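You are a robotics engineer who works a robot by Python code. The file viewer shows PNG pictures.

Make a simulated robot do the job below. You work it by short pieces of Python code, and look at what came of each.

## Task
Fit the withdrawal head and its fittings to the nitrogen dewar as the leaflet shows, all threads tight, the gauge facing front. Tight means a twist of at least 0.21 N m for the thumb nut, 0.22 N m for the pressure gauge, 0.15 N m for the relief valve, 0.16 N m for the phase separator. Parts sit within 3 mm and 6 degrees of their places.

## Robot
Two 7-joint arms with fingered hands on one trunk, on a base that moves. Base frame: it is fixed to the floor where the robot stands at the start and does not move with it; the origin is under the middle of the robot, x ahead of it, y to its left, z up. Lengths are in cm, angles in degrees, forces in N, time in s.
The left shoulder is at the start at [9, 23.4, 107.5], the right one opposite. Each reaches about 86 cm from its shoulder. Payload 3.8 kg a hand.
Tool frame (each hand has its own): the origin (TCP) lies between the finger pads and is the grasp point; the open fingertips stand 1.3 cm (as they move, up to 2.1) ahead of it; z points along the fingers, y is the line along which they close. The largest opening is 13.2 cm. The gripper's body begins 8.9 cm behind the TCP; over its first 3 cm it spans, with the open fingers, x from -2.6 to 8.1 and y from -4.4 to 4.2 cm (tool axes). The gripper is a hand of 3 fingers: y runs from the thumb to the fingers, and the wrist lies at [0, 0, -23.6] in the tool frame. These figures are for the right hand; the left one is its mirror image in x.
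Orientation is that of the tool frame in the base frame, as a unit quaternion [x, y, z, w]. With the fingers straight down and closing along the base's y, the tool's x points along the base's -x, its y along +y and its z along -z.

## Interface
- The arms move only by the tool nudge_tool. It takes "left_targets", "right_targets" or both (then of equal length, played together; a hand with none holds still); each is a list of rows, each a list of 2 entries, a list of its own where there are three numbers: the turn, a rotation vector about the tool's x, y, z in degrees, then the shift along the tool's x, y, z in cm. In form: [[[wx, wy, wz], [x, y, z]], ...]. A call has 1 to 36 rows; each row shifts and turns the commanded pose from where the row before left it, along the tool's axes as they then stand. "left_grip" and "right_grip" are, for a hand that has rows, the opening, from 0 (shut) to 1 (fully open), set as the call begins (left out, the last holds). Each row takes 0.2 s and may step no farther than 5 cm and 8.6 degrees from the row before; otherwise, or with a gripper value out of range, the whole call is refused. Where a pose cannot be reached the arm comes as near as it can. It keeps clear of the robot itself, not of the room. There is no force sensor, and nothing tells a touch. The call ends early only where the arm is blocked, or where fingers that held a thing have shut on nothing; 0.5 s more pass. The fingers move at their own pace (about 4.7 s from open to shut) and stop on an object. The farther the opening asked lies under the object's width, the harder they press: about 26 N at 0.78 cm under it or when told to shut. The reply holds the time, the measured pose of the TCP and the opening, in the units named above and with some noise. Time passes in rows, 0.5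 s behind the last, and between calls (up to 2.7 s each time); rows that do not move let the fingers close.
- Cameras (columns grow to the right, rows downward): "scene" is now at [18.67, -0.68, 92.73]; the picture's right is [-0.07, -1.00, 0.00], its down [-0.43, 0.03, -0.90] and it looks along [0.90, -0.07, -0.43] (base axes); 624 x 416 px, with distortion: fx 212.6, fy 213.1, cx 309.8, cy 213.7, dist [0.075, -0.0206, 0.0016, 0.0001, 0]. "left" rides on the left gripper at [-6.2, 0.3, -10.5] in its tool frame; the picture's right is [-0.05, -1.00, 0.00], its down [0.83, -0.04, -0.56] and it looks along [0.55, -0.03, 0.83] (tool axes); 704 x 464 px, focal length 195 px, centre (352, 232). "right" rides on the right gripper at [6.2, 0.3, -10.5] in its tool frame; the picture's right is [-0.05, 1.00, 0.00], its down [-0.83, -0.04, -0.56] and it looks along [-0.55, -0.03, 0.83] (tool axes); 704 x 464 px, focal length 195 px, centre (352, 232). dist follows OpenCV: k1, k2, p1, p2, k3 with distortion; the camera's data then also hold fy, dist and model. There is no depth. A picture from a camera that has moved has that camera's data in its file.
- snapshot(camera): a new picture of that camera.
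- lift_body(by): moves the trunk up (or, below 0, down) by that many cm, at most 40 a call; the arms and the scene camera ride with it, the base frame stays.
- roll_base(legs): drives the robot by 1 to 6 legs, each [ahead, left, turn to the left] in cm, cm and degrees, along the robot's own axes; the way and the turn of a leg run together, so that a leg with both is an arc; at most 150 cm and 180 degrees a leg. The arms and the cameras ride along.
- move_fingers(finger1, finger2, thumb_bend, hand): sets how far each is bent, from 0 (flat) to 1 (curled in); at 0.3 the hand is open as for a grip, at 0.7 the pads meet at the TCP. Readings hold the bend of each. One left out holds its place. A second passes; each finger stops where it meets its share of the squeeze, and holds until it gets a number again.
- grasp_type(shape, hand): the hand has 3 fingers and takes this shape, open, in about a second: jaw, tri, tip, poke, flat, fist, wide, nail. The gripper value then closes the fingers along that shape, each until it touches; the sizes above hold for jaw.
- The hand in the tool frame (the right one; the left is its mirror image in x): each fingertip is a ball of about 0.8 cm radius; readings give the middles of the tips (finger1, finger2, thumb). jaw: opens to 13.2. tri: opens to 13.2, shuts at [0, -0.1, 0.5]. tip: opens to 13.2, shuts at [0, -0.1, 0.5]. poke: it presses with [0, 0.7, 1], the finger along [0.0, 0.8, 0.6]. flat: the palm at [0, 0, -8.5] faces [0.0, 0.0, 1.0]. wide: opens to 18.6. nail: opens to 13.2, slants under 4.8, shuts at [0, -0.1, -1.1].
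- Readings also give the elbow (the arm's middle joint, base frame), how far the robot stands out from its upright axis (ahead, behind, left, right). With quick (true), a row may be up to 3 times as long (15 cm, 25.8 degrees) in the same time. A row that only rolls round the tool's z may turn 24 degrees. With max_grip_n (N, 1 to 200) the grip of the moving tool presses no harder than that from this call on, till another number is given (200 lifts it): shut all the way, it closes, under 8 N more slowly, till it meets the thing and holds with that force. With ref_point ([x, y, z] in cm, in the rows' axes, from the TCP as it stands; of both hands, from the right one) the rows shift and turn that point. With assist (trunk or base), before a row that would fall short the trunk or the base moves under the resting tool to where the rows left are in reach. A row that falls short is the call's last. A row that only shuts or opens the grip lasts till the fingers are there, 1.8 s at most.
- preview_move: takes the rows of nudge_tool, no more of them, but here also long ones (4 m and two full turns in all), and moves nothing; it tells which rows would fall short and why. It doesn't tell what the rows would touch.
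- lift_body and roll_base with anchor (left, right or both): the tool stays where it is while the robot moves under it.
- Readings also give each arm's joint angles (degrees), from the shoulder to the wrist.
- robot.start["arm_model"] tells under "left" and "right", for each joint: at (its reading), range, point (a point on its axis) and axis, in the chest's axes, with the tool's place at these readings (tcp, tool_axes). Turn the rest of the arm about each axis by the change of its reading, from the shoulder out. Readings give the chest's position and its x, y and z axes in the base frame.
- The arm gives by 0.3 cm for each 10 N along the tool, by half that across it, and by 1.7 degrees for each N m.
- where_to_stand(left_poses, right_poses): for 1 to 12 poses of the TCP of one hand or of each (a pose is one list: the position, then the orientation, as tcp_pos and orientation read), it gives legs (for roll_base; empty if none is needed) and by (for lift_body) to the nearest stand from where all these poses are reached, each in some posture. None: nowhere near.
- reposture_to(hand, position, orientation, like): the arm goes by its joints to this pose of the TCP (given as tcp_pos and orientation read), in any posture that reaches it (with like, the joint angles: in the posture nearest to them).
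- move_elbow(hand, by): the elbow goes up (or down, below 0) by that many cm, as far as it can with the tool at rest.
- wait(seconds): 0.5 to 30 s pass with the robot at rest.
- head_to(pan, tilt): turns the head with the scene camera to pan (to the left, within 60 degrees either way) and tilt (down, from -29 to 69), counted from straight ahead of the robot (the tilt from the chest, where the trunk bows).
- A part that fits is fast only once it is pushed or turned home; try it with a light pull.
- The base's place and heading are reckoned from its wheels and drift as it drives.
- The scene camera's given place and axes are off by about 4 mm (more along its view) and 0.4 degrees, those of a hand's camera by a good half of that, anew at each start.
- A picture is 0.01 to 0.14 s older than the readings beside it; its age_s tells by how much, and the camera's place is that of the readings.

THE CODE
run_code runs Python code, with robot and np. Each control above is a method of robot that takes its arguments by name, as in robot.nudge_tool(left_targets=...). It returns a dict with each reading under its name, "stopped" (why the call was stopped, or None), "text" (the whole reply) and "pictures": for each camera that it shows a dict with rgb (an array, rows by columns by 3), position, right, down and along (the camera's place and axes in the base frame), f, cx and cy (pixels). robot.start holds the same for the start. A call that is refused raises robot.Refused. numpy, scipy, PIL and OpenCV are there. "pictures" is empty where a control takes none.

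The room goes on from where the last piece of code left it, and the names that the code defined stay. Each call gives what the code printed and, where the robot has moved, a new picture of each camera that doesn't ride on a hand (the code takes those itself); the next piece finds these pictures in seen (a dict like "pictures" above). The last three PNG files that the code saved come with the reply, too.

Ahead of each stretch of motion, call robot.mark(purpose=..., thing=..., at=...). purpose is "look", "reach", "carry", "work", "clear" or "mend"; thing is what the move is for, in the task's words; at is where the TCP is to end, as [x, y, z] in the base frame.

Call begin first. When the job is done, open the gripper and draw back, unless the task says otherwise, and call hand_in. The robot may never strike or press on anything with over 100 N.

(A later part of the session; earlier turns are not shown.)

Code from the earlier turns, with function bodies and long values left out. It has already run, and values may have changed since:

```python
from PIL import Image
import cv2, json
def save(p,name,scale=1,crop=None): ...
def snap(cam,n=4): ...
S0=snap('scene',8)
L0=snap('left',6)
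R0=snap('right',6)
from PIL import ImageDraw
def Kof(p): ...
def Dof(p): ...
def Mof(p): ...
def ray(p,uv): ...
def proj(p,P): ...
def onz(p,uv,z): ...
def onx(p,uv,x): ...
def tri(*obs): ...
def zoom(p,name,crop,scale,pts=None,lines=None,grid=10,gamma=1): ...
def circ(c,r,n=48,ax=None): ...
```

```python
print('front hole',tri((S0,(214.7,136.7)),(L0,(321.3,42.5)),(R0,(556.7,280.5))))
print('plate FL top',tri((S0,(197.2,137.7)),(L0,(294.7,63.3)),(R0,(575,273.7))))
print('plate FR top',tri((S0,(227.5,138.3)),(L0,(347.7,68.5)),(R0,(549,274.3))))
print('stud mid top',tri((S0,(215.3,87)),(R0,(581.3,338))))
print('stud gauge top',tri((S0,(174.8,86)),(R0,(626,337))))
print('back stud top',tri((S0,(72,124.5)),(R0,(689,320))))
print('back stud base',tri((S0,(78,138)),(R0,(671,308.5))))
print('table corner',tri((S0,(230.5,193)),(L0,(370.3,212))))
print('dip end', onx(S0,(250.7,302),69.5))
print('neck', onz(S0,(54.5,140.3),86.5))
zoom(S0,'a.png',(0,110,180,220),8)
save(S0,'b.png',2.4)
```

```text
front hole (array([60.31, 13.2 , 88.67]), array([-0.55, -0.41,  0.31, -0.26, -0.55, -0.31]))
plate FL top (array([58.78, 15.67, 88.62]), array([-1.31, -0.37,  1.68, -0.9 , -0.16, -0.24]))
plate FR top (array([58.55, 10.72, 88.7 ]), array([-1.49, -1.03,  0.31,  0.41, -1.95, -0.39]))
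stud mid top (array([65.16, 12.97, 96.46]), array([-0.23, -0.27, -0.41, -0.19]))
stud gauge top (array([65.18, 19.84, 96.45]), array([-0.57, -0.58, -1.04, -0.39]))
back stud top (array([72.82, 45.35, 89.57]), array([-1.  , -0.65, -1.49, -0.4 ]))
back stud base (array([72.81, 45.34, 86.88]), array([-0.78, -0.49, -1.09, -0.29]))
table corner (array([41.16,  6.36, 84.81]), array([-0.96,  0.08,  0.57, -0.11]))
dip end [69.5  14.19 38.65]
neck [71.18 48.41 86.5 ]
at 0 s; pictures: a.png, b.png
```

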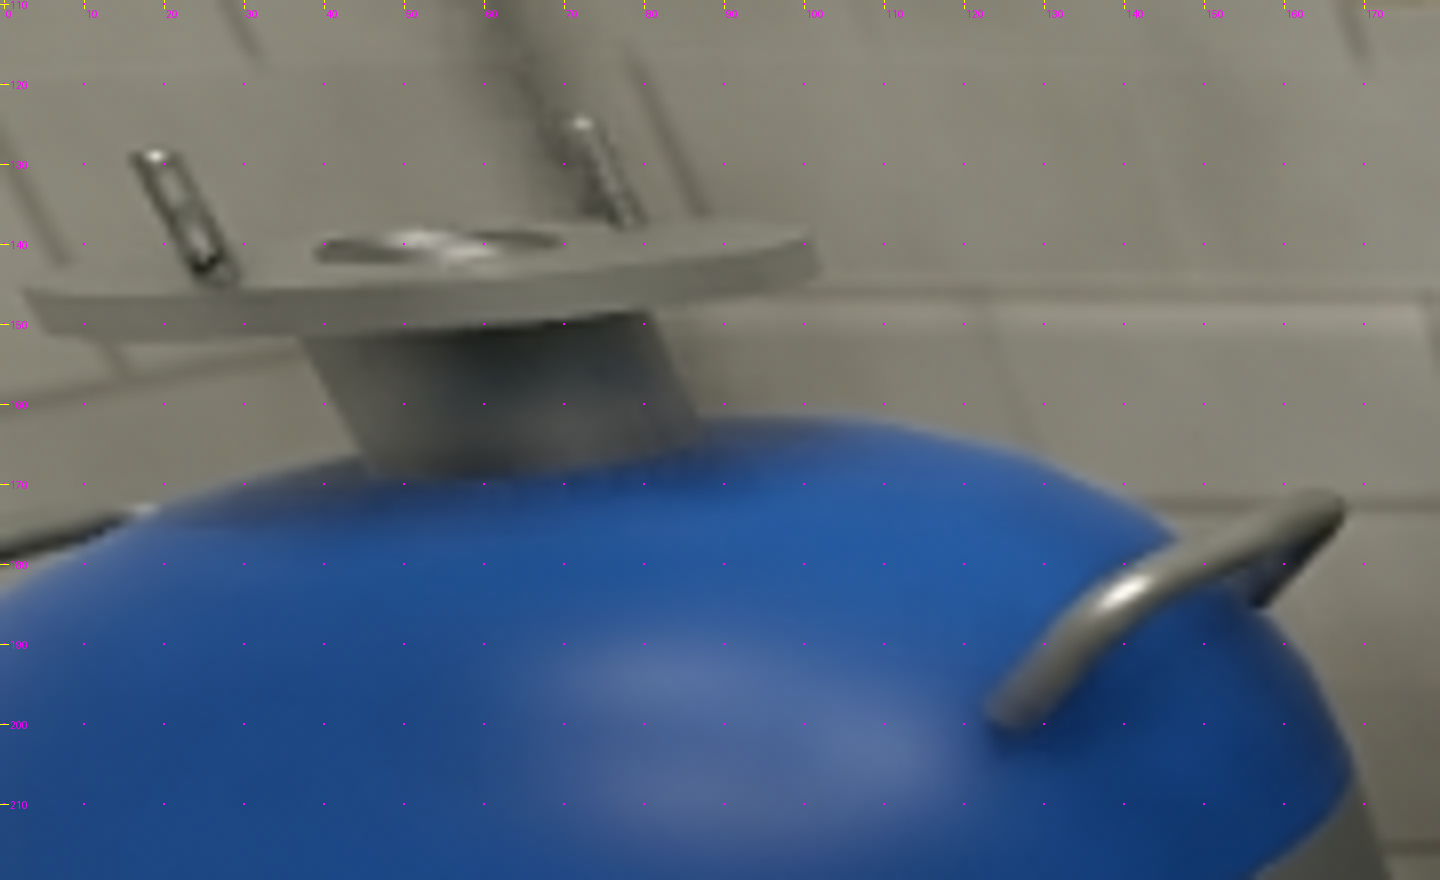

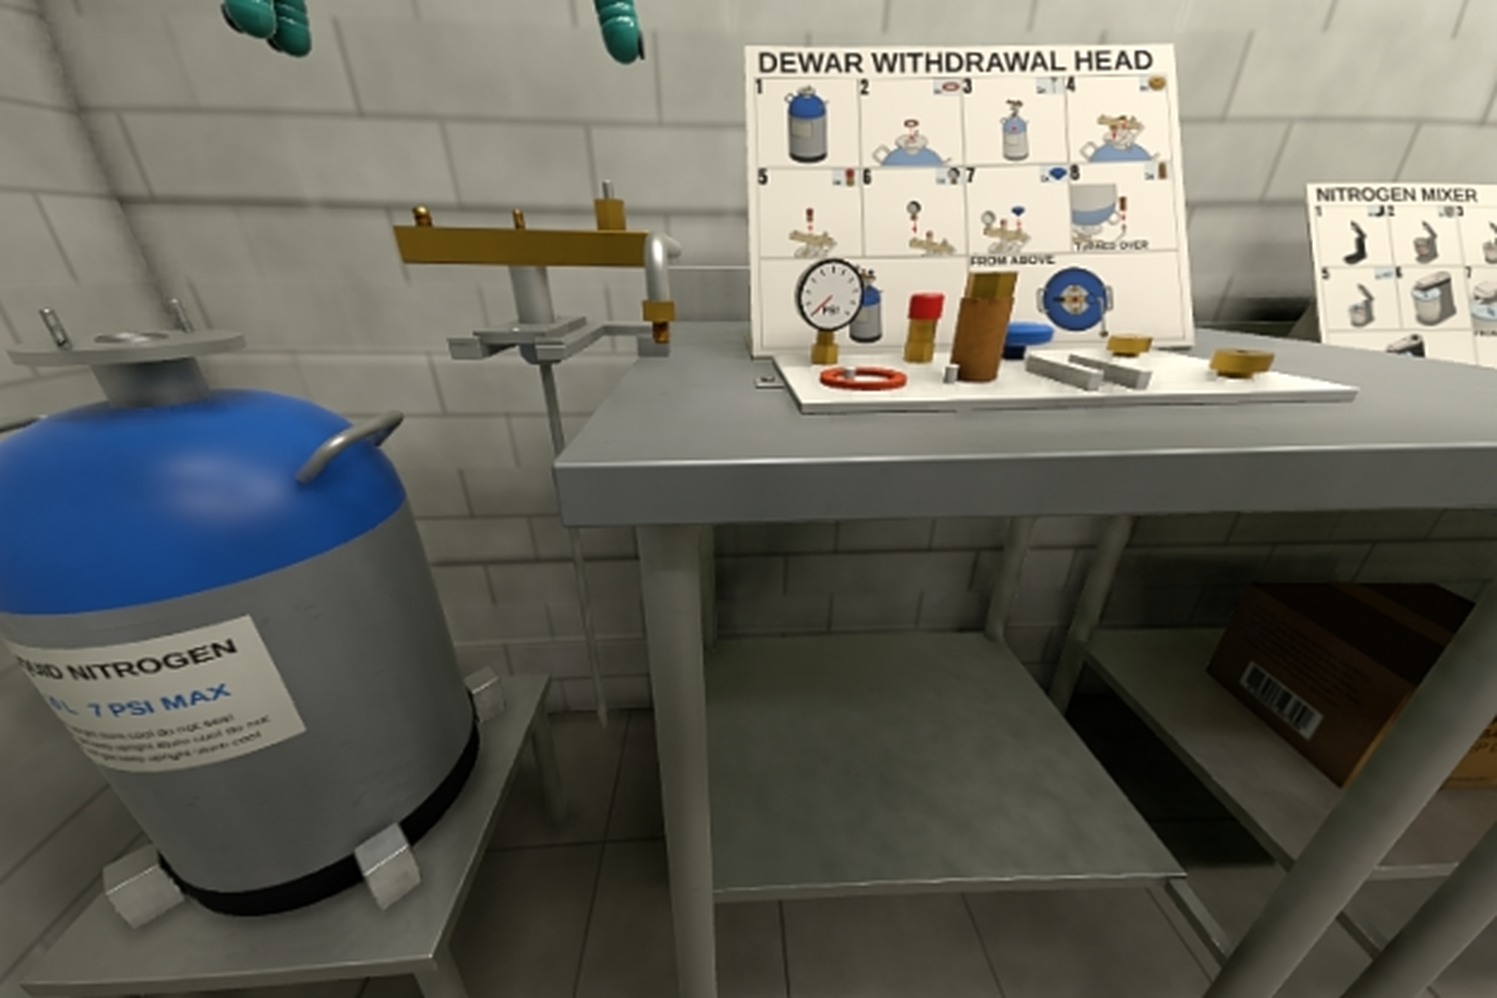

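```python
robot.mark(purpose='look',thing='nitrogen dewar and withdrawal head',at=[49.8,10,113.5])
r=robot.lift_body(by=11)
print(r['text'])
r=robot.head_to(pan=15,tilt=12)
print(r['text'])
S1=snap('scene',8); L1=snap('left',6); R1=snap('right',6)
print({k:v for k,v in S1.items() if k!='rgb'})
save(S1,'a.png',2.4); save(L1,'b.png',2); save(R1,'c.png',2)
```

```text
t: 1.9
left_tcp_pos: [49.89, 9.89, 113.4]
left_orientation: [-0.001, 1.0, 0.001, -0.002]
left_gripper_width: 13.2
left_shape: jaw
left_bend: [0.3, 0.3, 0.3]
left_fingertips: [[-1.2, 7.4, 0.48], [1.15, 7.37, 0.54], [0.0, -7.59, 0.33]]
left_joint angles: [102.2, 42.9, -57.9, 78.2, -82.8, 109.9, -30.1]
left_elbow: [33.06, 32.38, 126.67]
right_tcp_pos: [37.9, -22.64, 113.49]
right_orientation: [0.001, 1.0, 0.001, -0.002]
right_gripper_width: 13.19
right_shape: jaw
right_bend: [0.3, 0.3, 0.3]
right_fingertips: [[1.16, 7.41, 0.5], [-1.16, 7.43, 0.39], [-0.02, -7.49, 0.41]]
right_joint angles: [91.2, 72.1, -48.1, 112.9, -69.4, 109.6, 156.7]
right_elbow: [24.29, -47.05, 126.37]
trunk travel left (down, up): [-47.8, 0.3]
robot x, y, heading: [0.35, -0.12, -0.1]
stands out: [58.7, 28.0, 39.8, 54.0]
chest position: [-1.37, 0.01, 118.11]
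chest axes: [[0.9901, 0.0, -0.1406], [0.0, 1.0, 0.0], [0.1406, 0.0, 0.9901]]
head pan, tilt: [-4.2, 25.3]
t: 3.1
left_tcp_pos: [49.71, 9.86, 113.76]
left_orientation: [-0.001, 1.0, 0.0, 0.001]
left_gripper_width: 13.2
left_shape: jaw
left_bend: [0.3, 0.3, 0.3]
left_fingertips: [[-1.2, 7.4, 0.48], [1.15, 7.37, 0.54], [0.0, -7.59, 0.33]]
left_joint angles: [102.3, 43.0, -57.9, 78.3, -82.8, 109.9, -30.1]
left_elbow: [33.38, 32.33, 126.91]
right_tcp_pos: [37.69, -22.6, 113.67]
right_orientation: [0.001, 1.0, 0.001, 0.001]
right_gripper_width: 13.19
right_shape: jaw
right_bend: [0.3, 0.3, 0.3]
right_fingertips: [[1.16, 7.41, 0.5], [-1.16, 7.43, 0.39], [-0.02, -7.49, 0.41]]
right_joint angles: [91.2, 72.2, -48.0, 113.0, -69.5, 109.5, 156.8]
right_elbow: [23.94, -46.75, 126.33]
trunk travel left (down, up): [-47.8, 0.3]
robot x, y, heading: [0.33, -0.12, -0.1]
stands out: [58.4, 28.0, 39.8, 54.0]
chest position: [-1.43, -0.11, 118.02]
chest axes: [[0.9904, 0.0, -0.1384], [0.0, 1.0, 0.0], [0.1384, 0.0, 0.9904]]
head pan, tilt: [15.0, 12.1]
{'position': array([ 19.93,   2.44, 109.23]), 'right': array([ 0.26, -0.97,  0.  ]), 'down': array([-0.2 , -0.05, -0.98]), 'along': array([ 0.94,  0.25, -0.21]), 'f': 212.6, 'cx': 309.8, 'cy': 213.7, 'fy': 213.1, 'dist': array([ 0.07, -0.02,  0.  ,  0.  ,  0.  ]), 'model': 'radial', 'age_s': 0.039}
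at 3 s; pictures: scene, a.png, b.png, c.png
```

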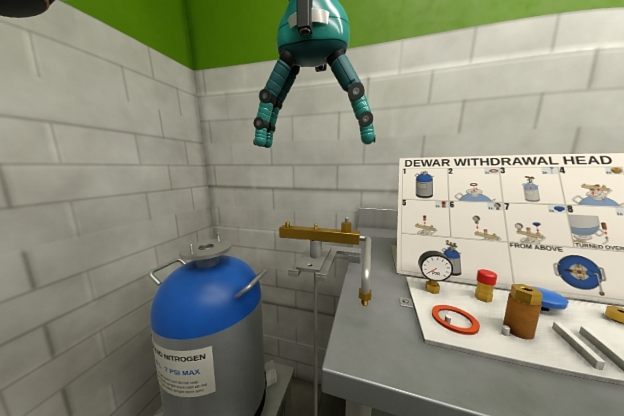

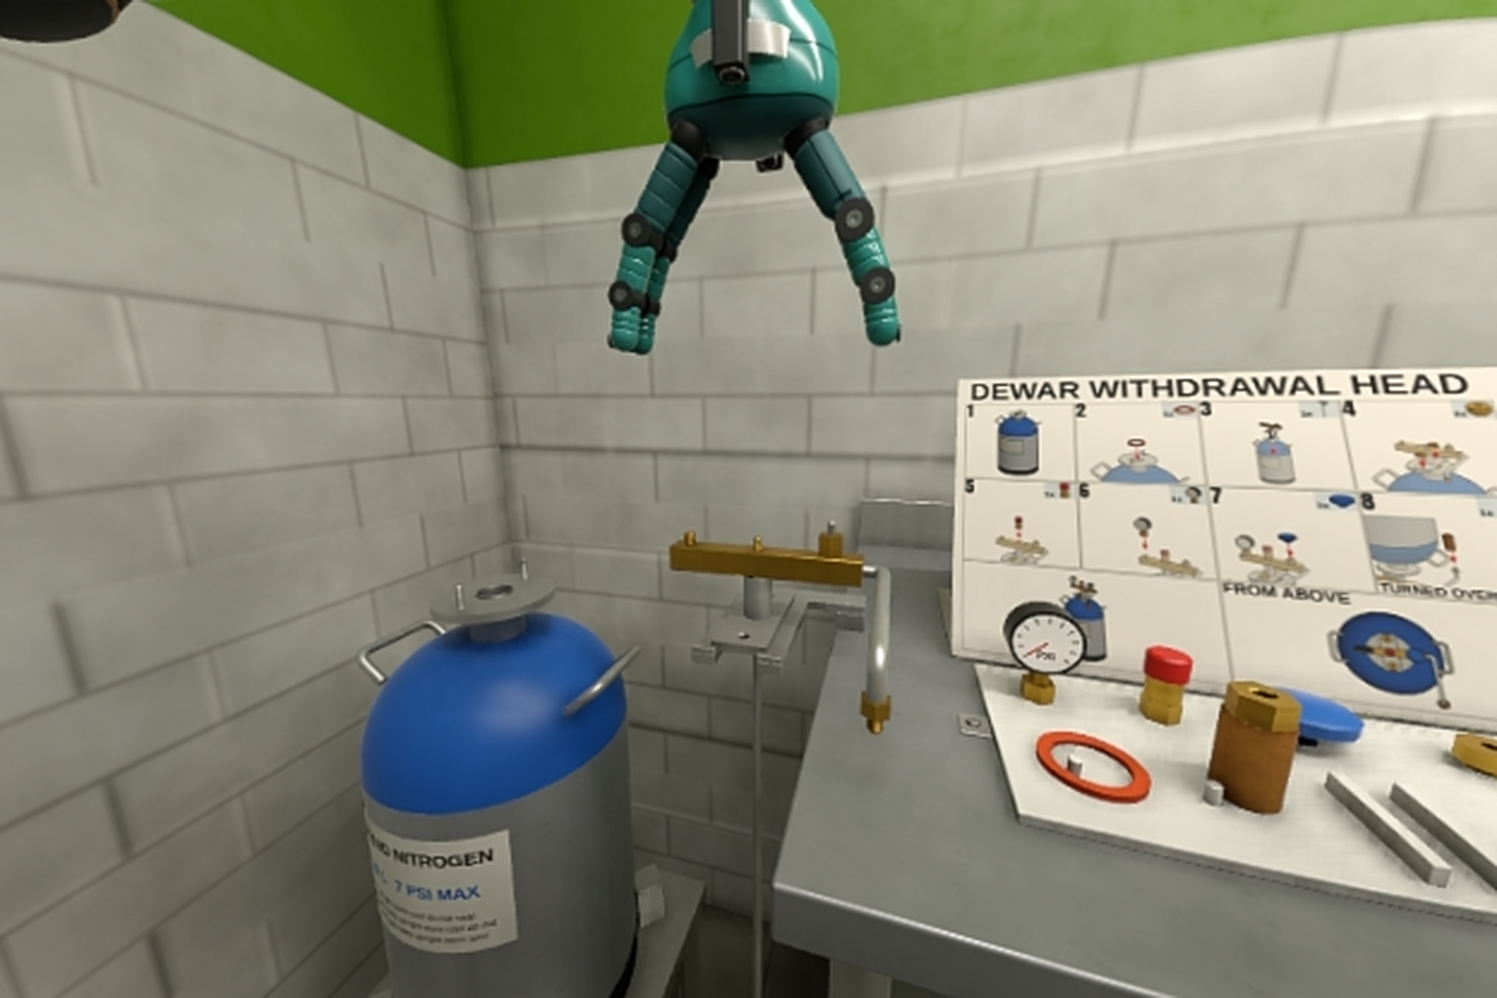

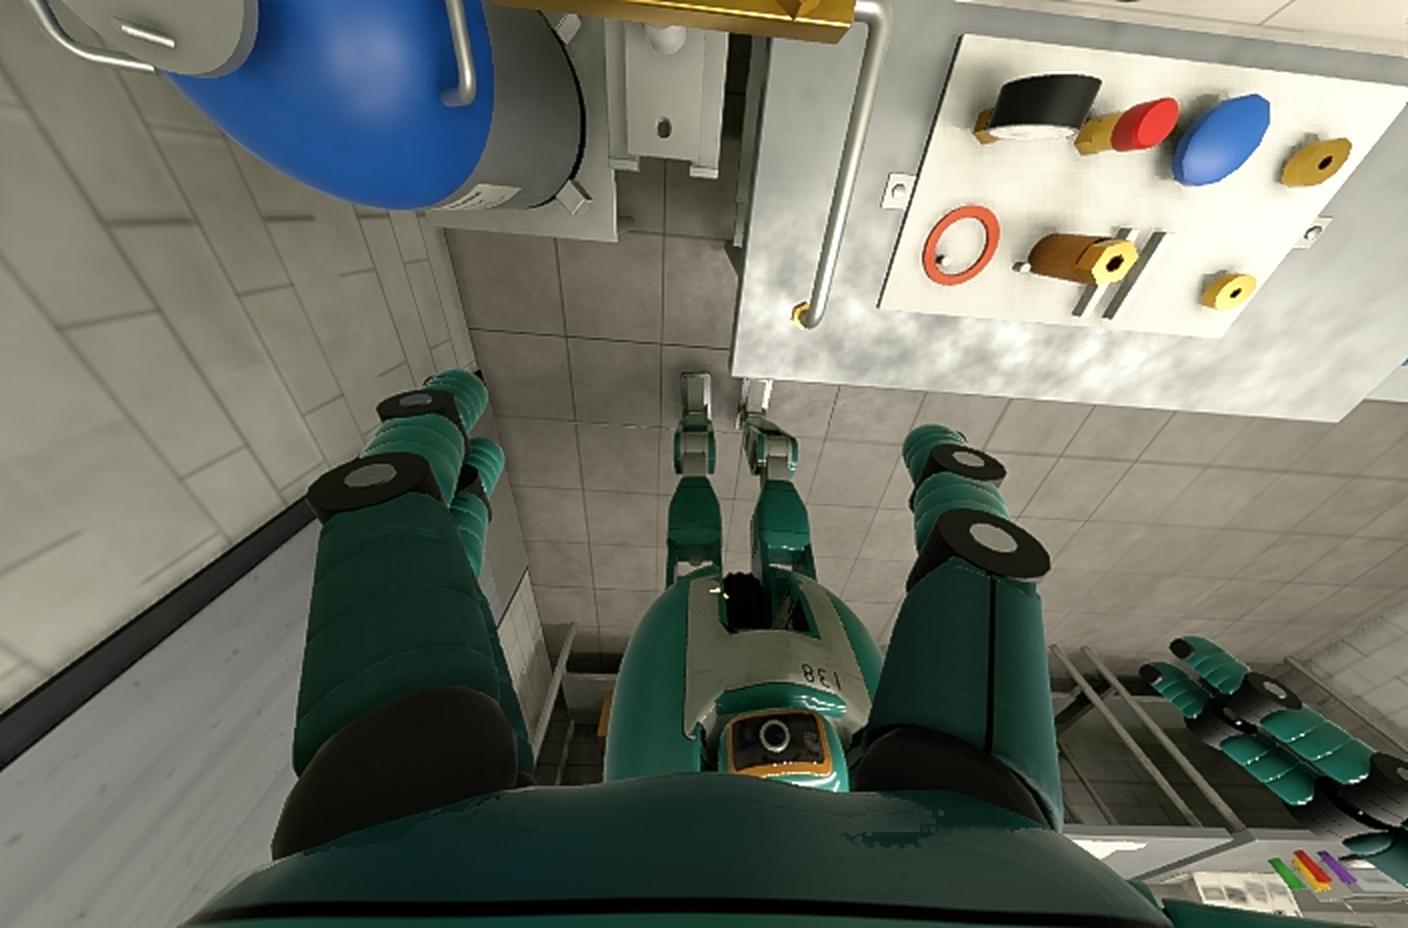

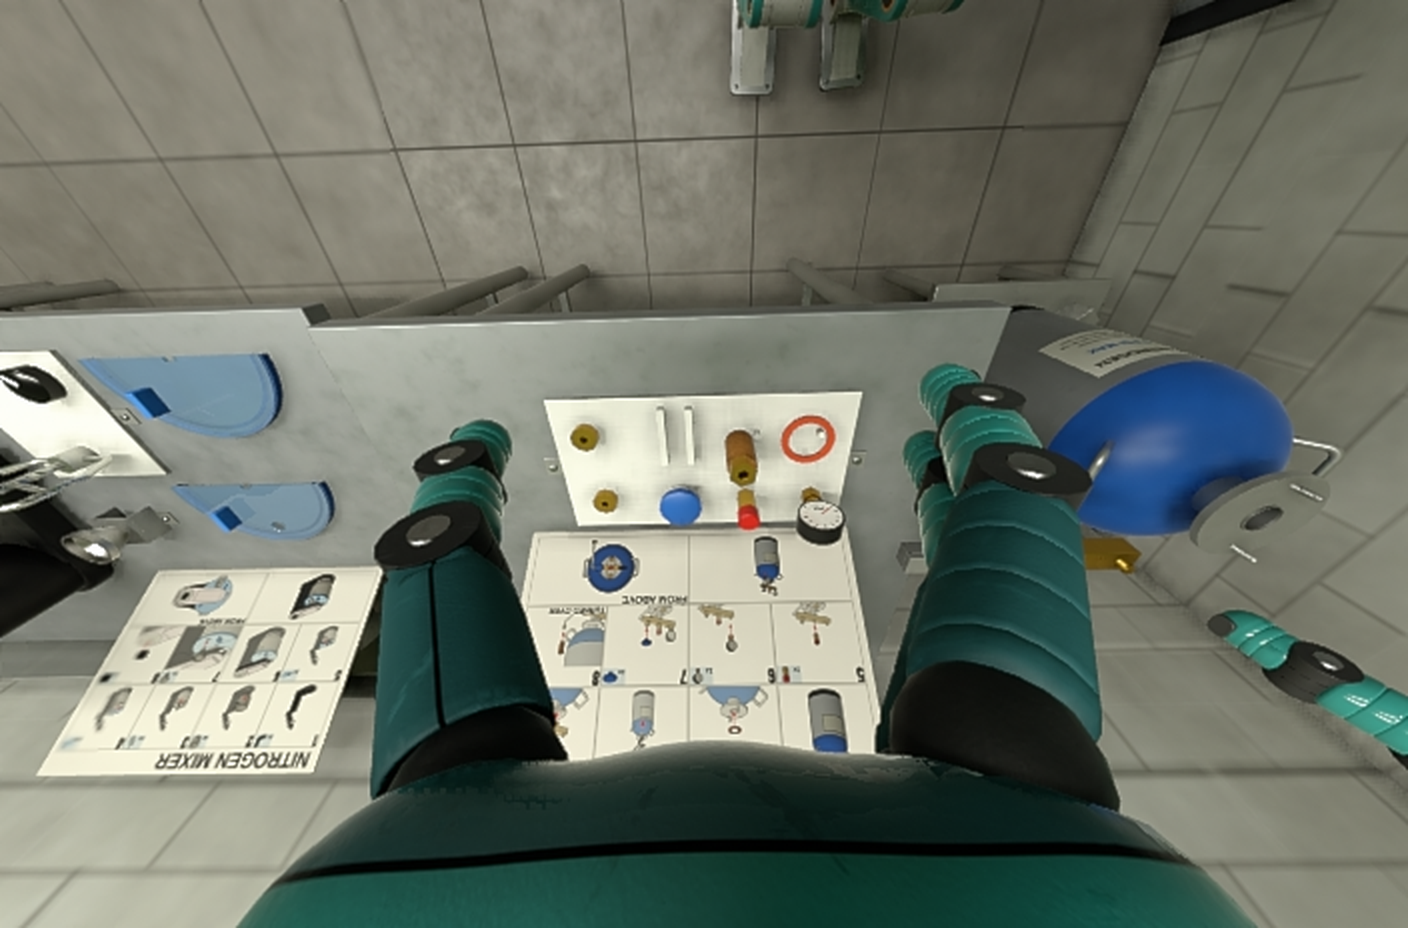

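```python
s=robot.snapshot(camera='right'); print(s.keys())
for i in range(4):
    p=robot.snapshot(camera='right')['pictures']['right']; print(p['position'].tolist(),p['right'].tolist(),p['along'].tolist())
S1=snap('scene',8); L1=snap('left',6); R1=snap('right',6)
print(S1['position'],L1['position'],R1['position'])
zoom(S1,'a.png',(240,0,390,160),7)
zoom(S1,'b.png',(170,205,385,315),7)
zoom(S1,'c.png',(390,240,624,385),6.5)
```

```text
dict_keys(['stopped', 'text', 'taken', 'pictures'])
[31.59, -22.31, 124.22] [0.0537, 0.9986, 0.0013] [0.5549, -0.0287, -0.8314]
[31.59, -22.31, 124.22] [0.0537, 0.9986, 0.0013] [0.5549, -0.0287, -0.8314]
[31.59, -22.31, 124.22] [0.0537, 0.9986, 0.0013] [0.5549, -0.0287, -0.8314]
[31.59, -22.31, 124.22] [0.0537, 0.9986, 0.0013] [0.5549, -0.0287, -0.8314]
[ 19.93   2.44 109.23] [ 55.72  10.06 124.06] [ 31.59 -22.31 124.22]
at 3 s; pictures: a.png, b.png, c.png
```

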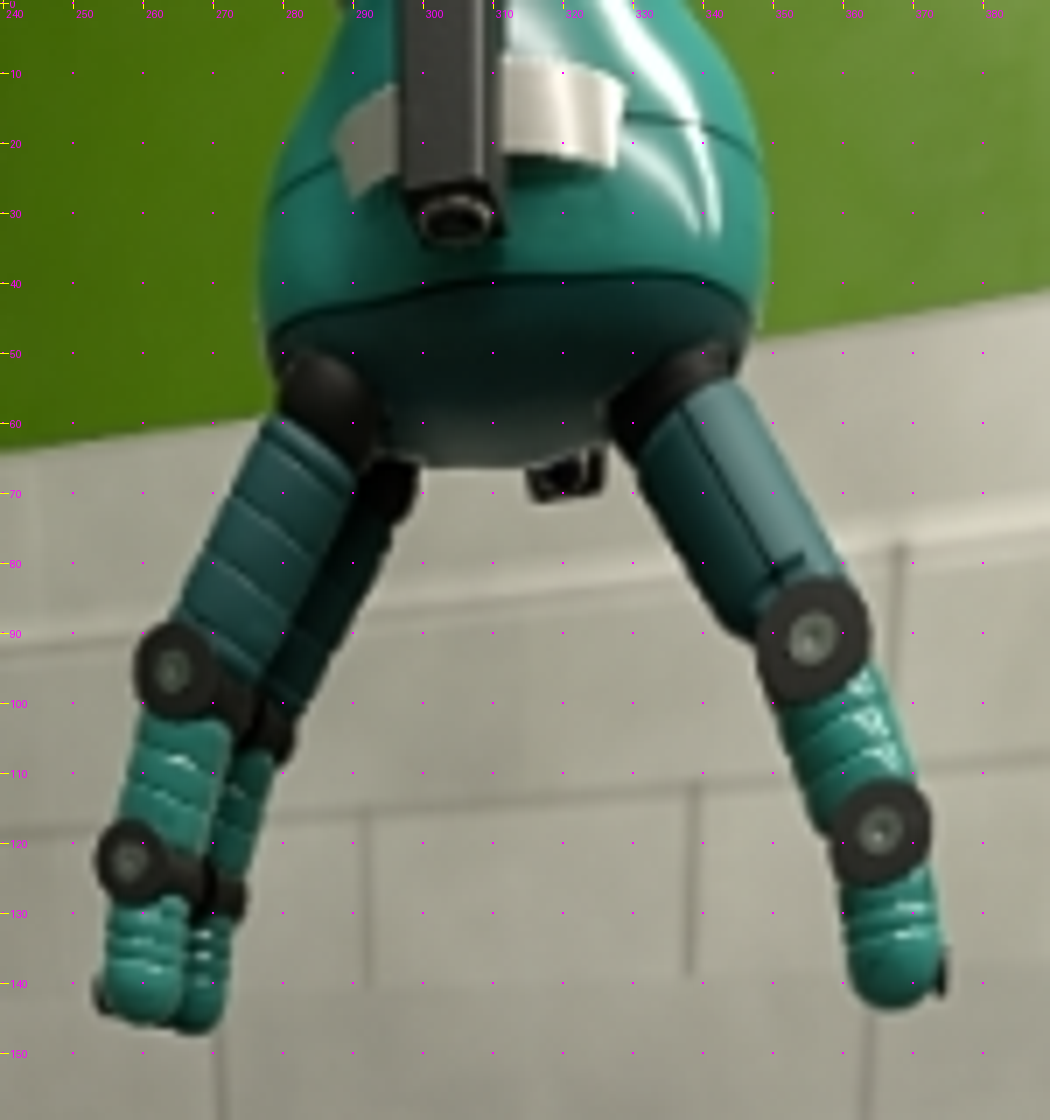

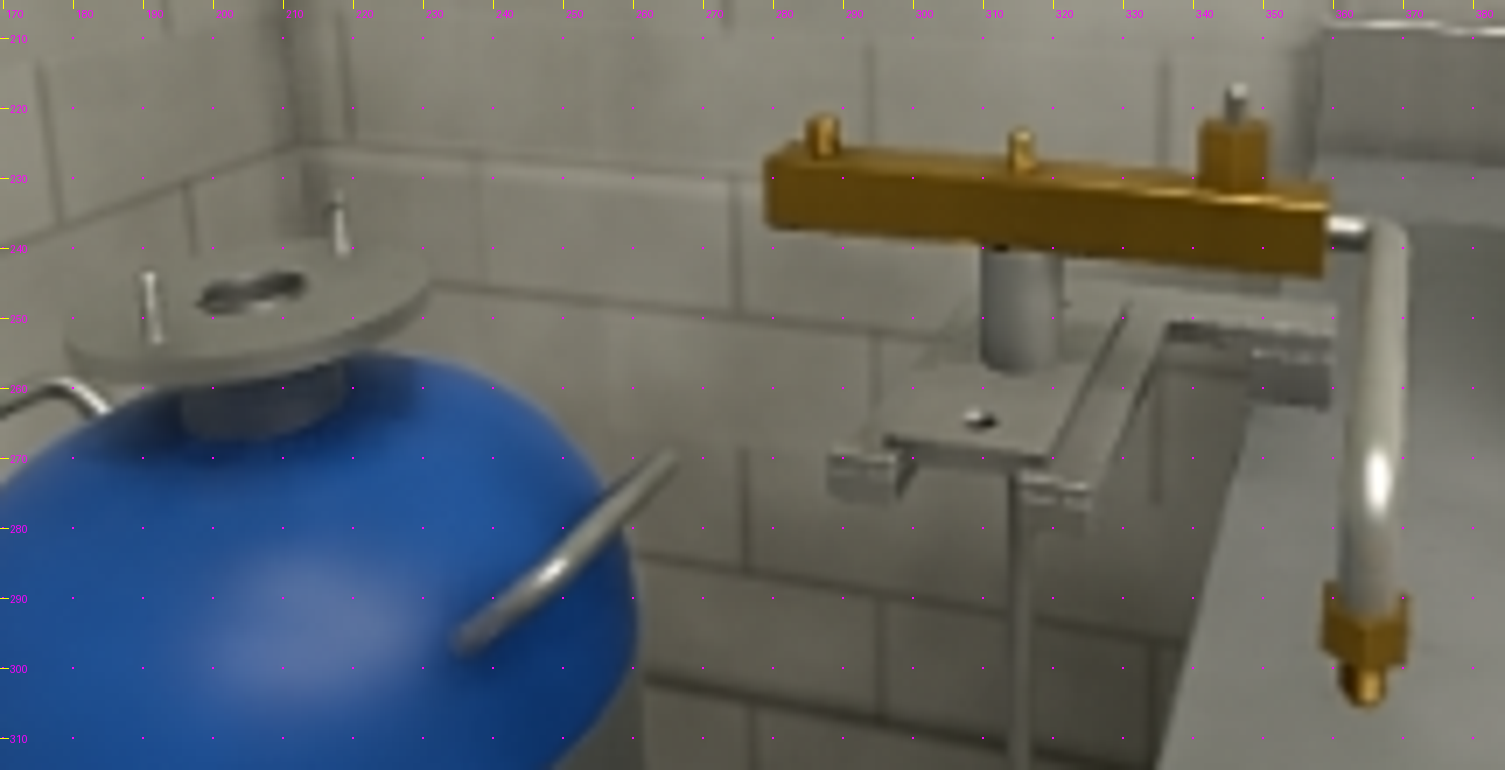

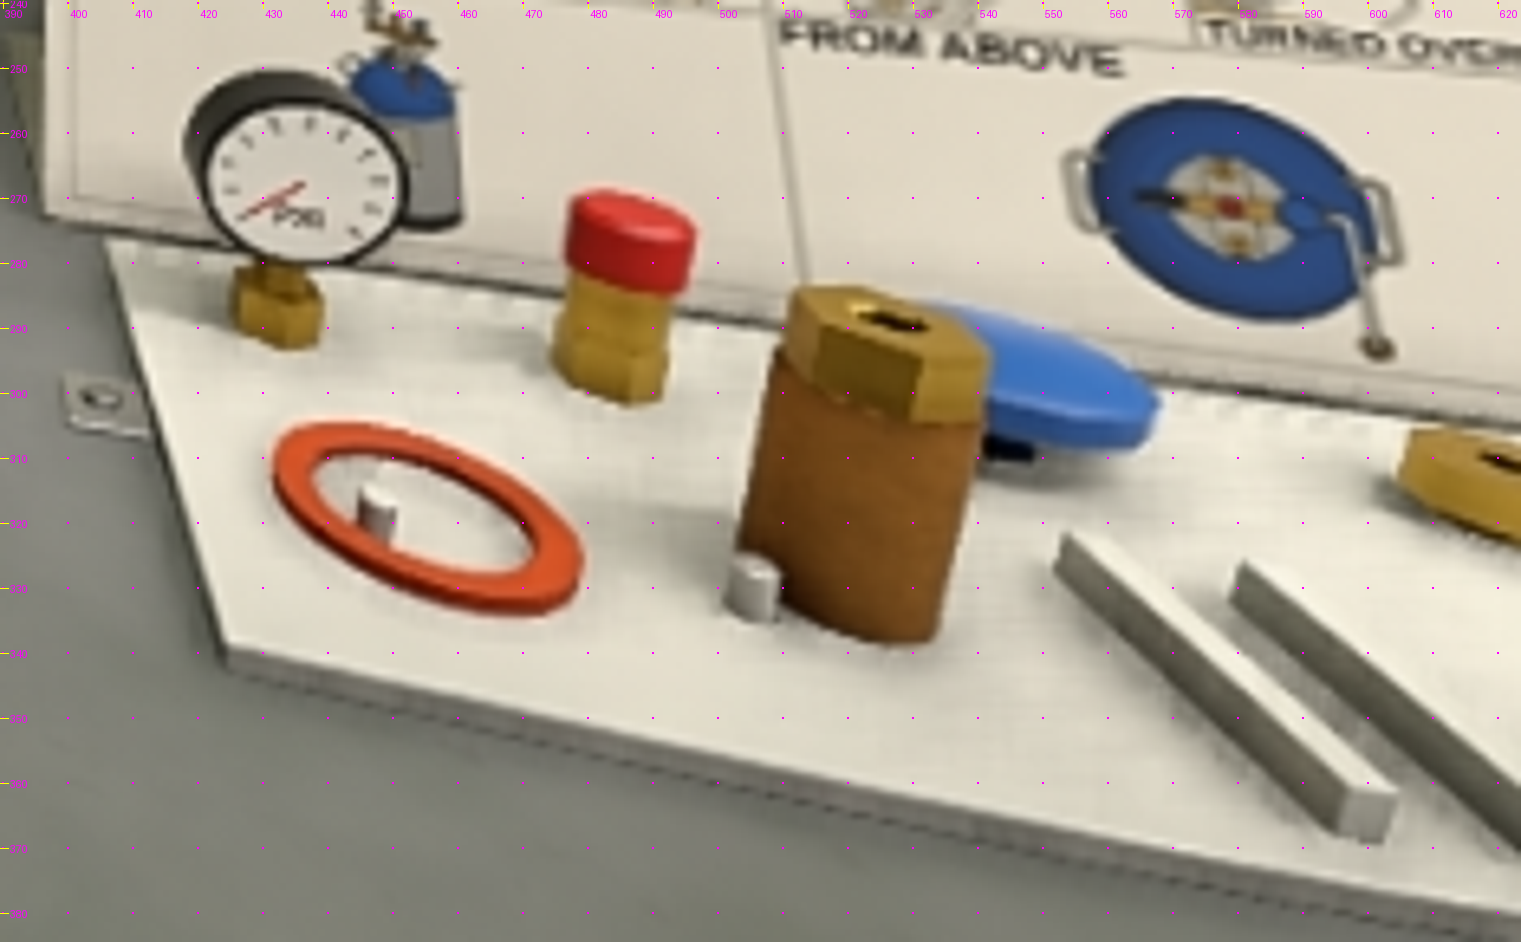

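```python
zoom(L1,'a.png',(430,5,704,175),5.5)
zoom(R1,'b.png',(265,185,445,280),8)
zoom(R1,'c.png',(535,205,680,295),10)
```

```text
at 3 s; pictures: a.png, b.png, c.png
```

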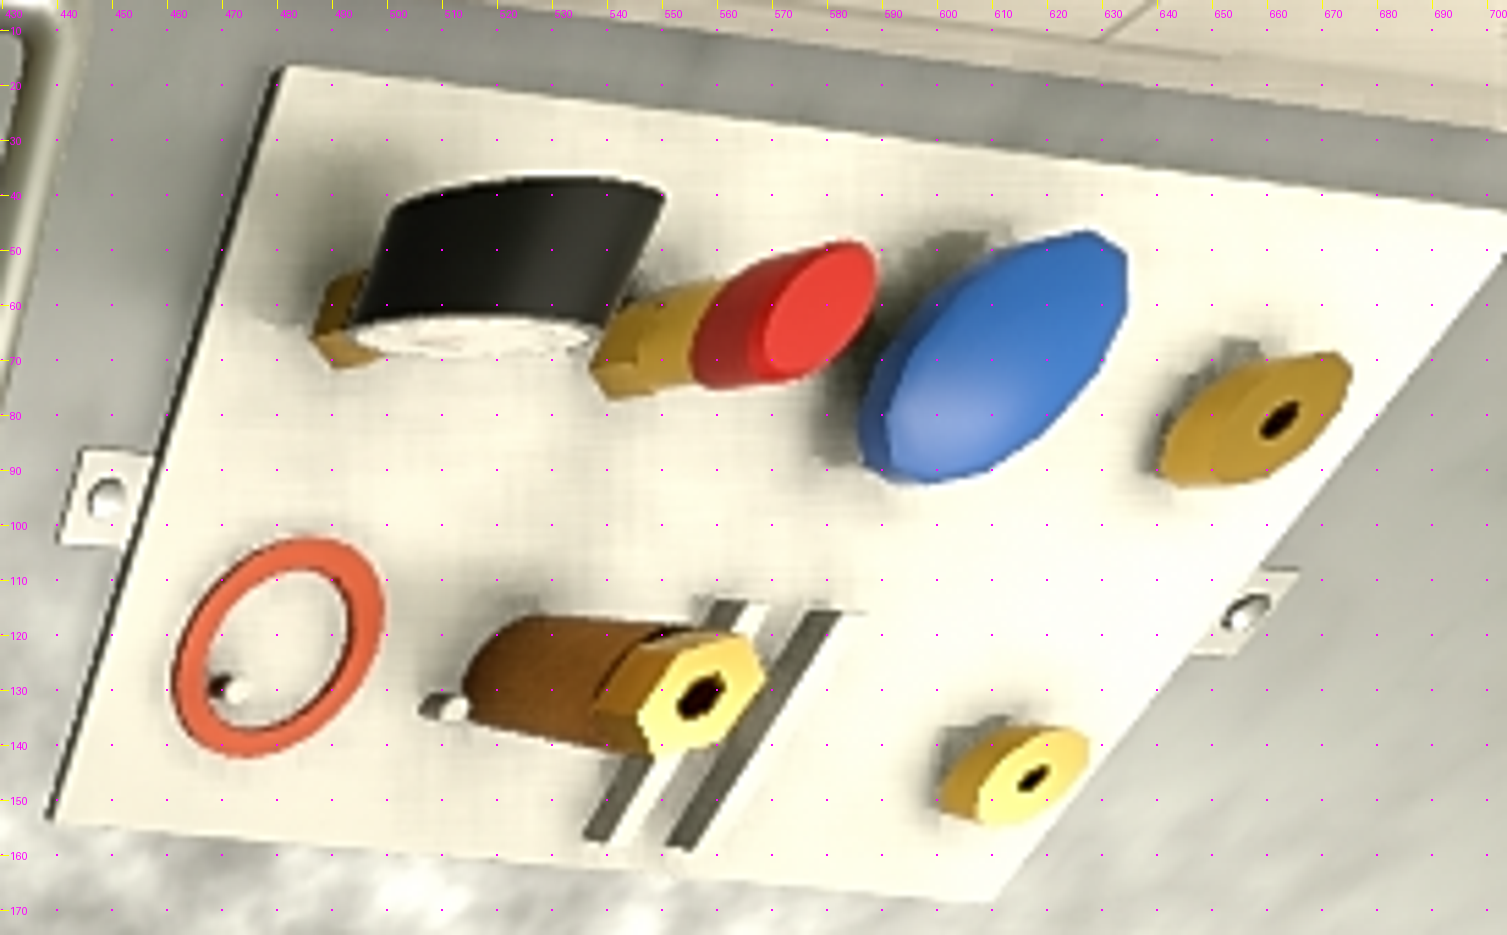

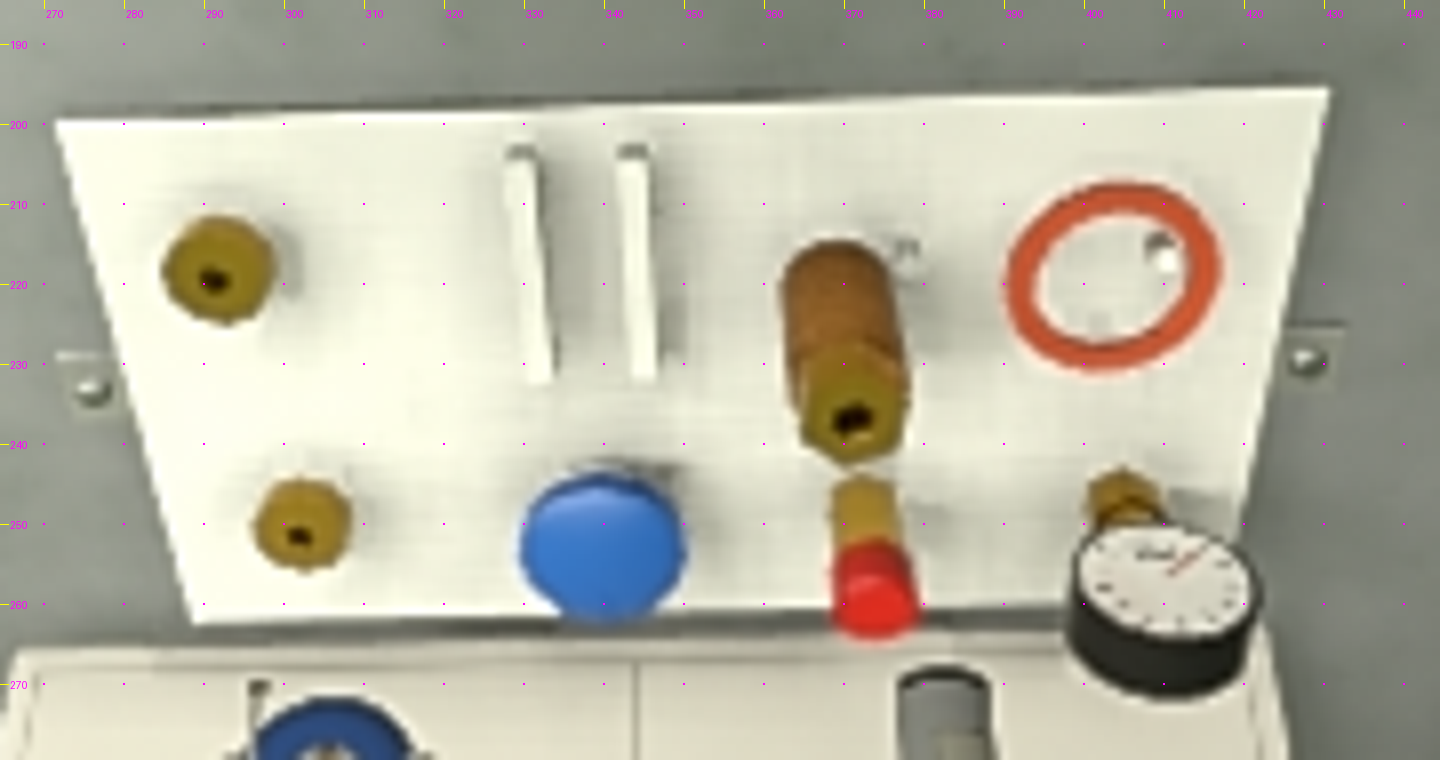

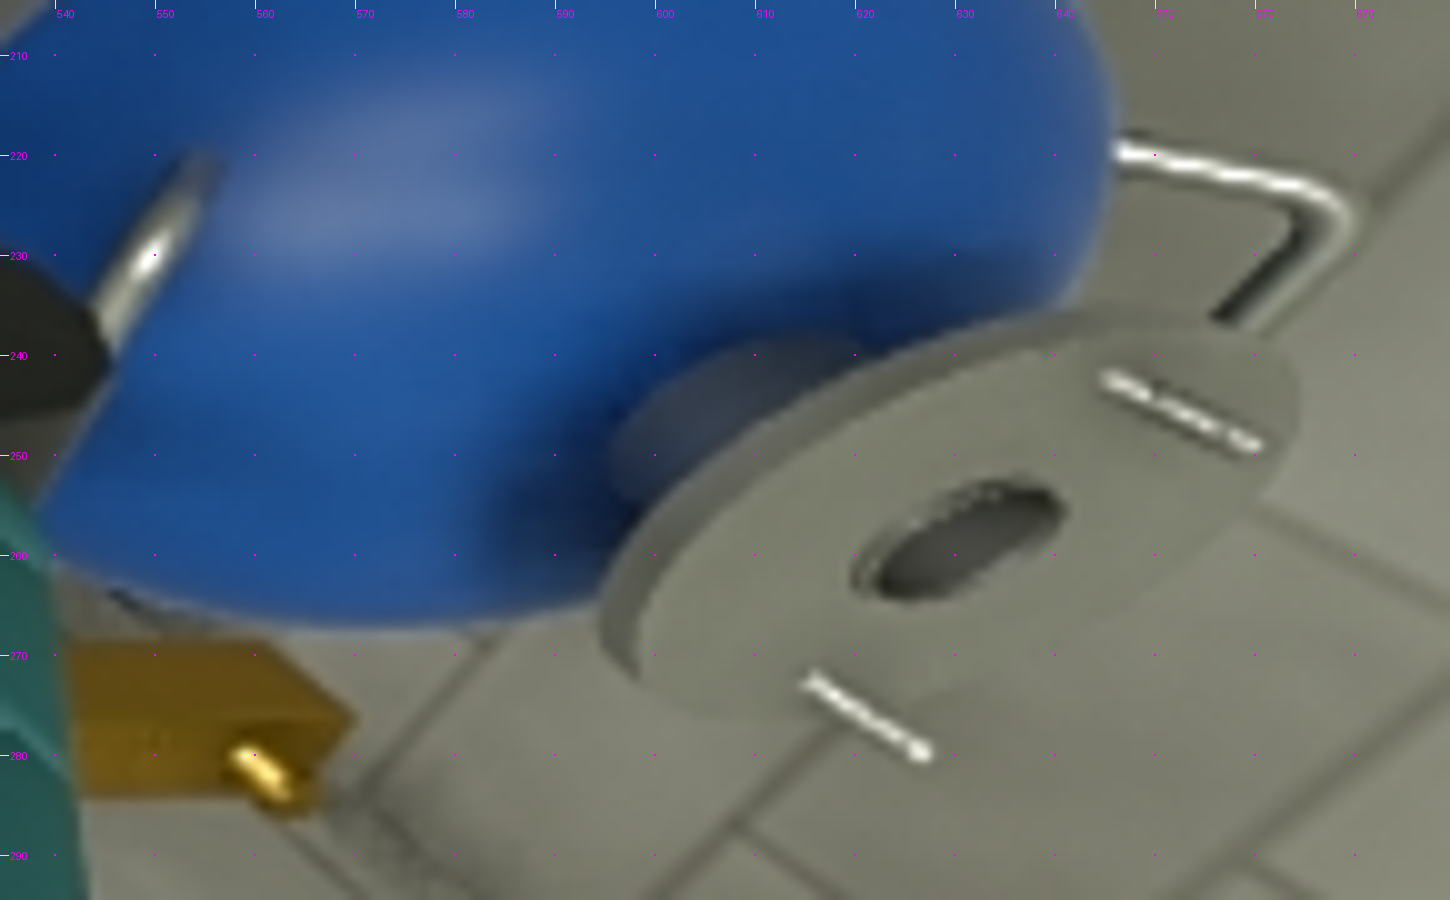

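```python
zoom(L1,'a.png',(225,0,455,200),6)
zoom(L1,'b.png',(30,0,150,50),12)
zoom(L1,'c.png',(160,170,704,440),2.8,grid=20)
```

```text
at 3 s; pictures: a.png, b.png, c.png
```

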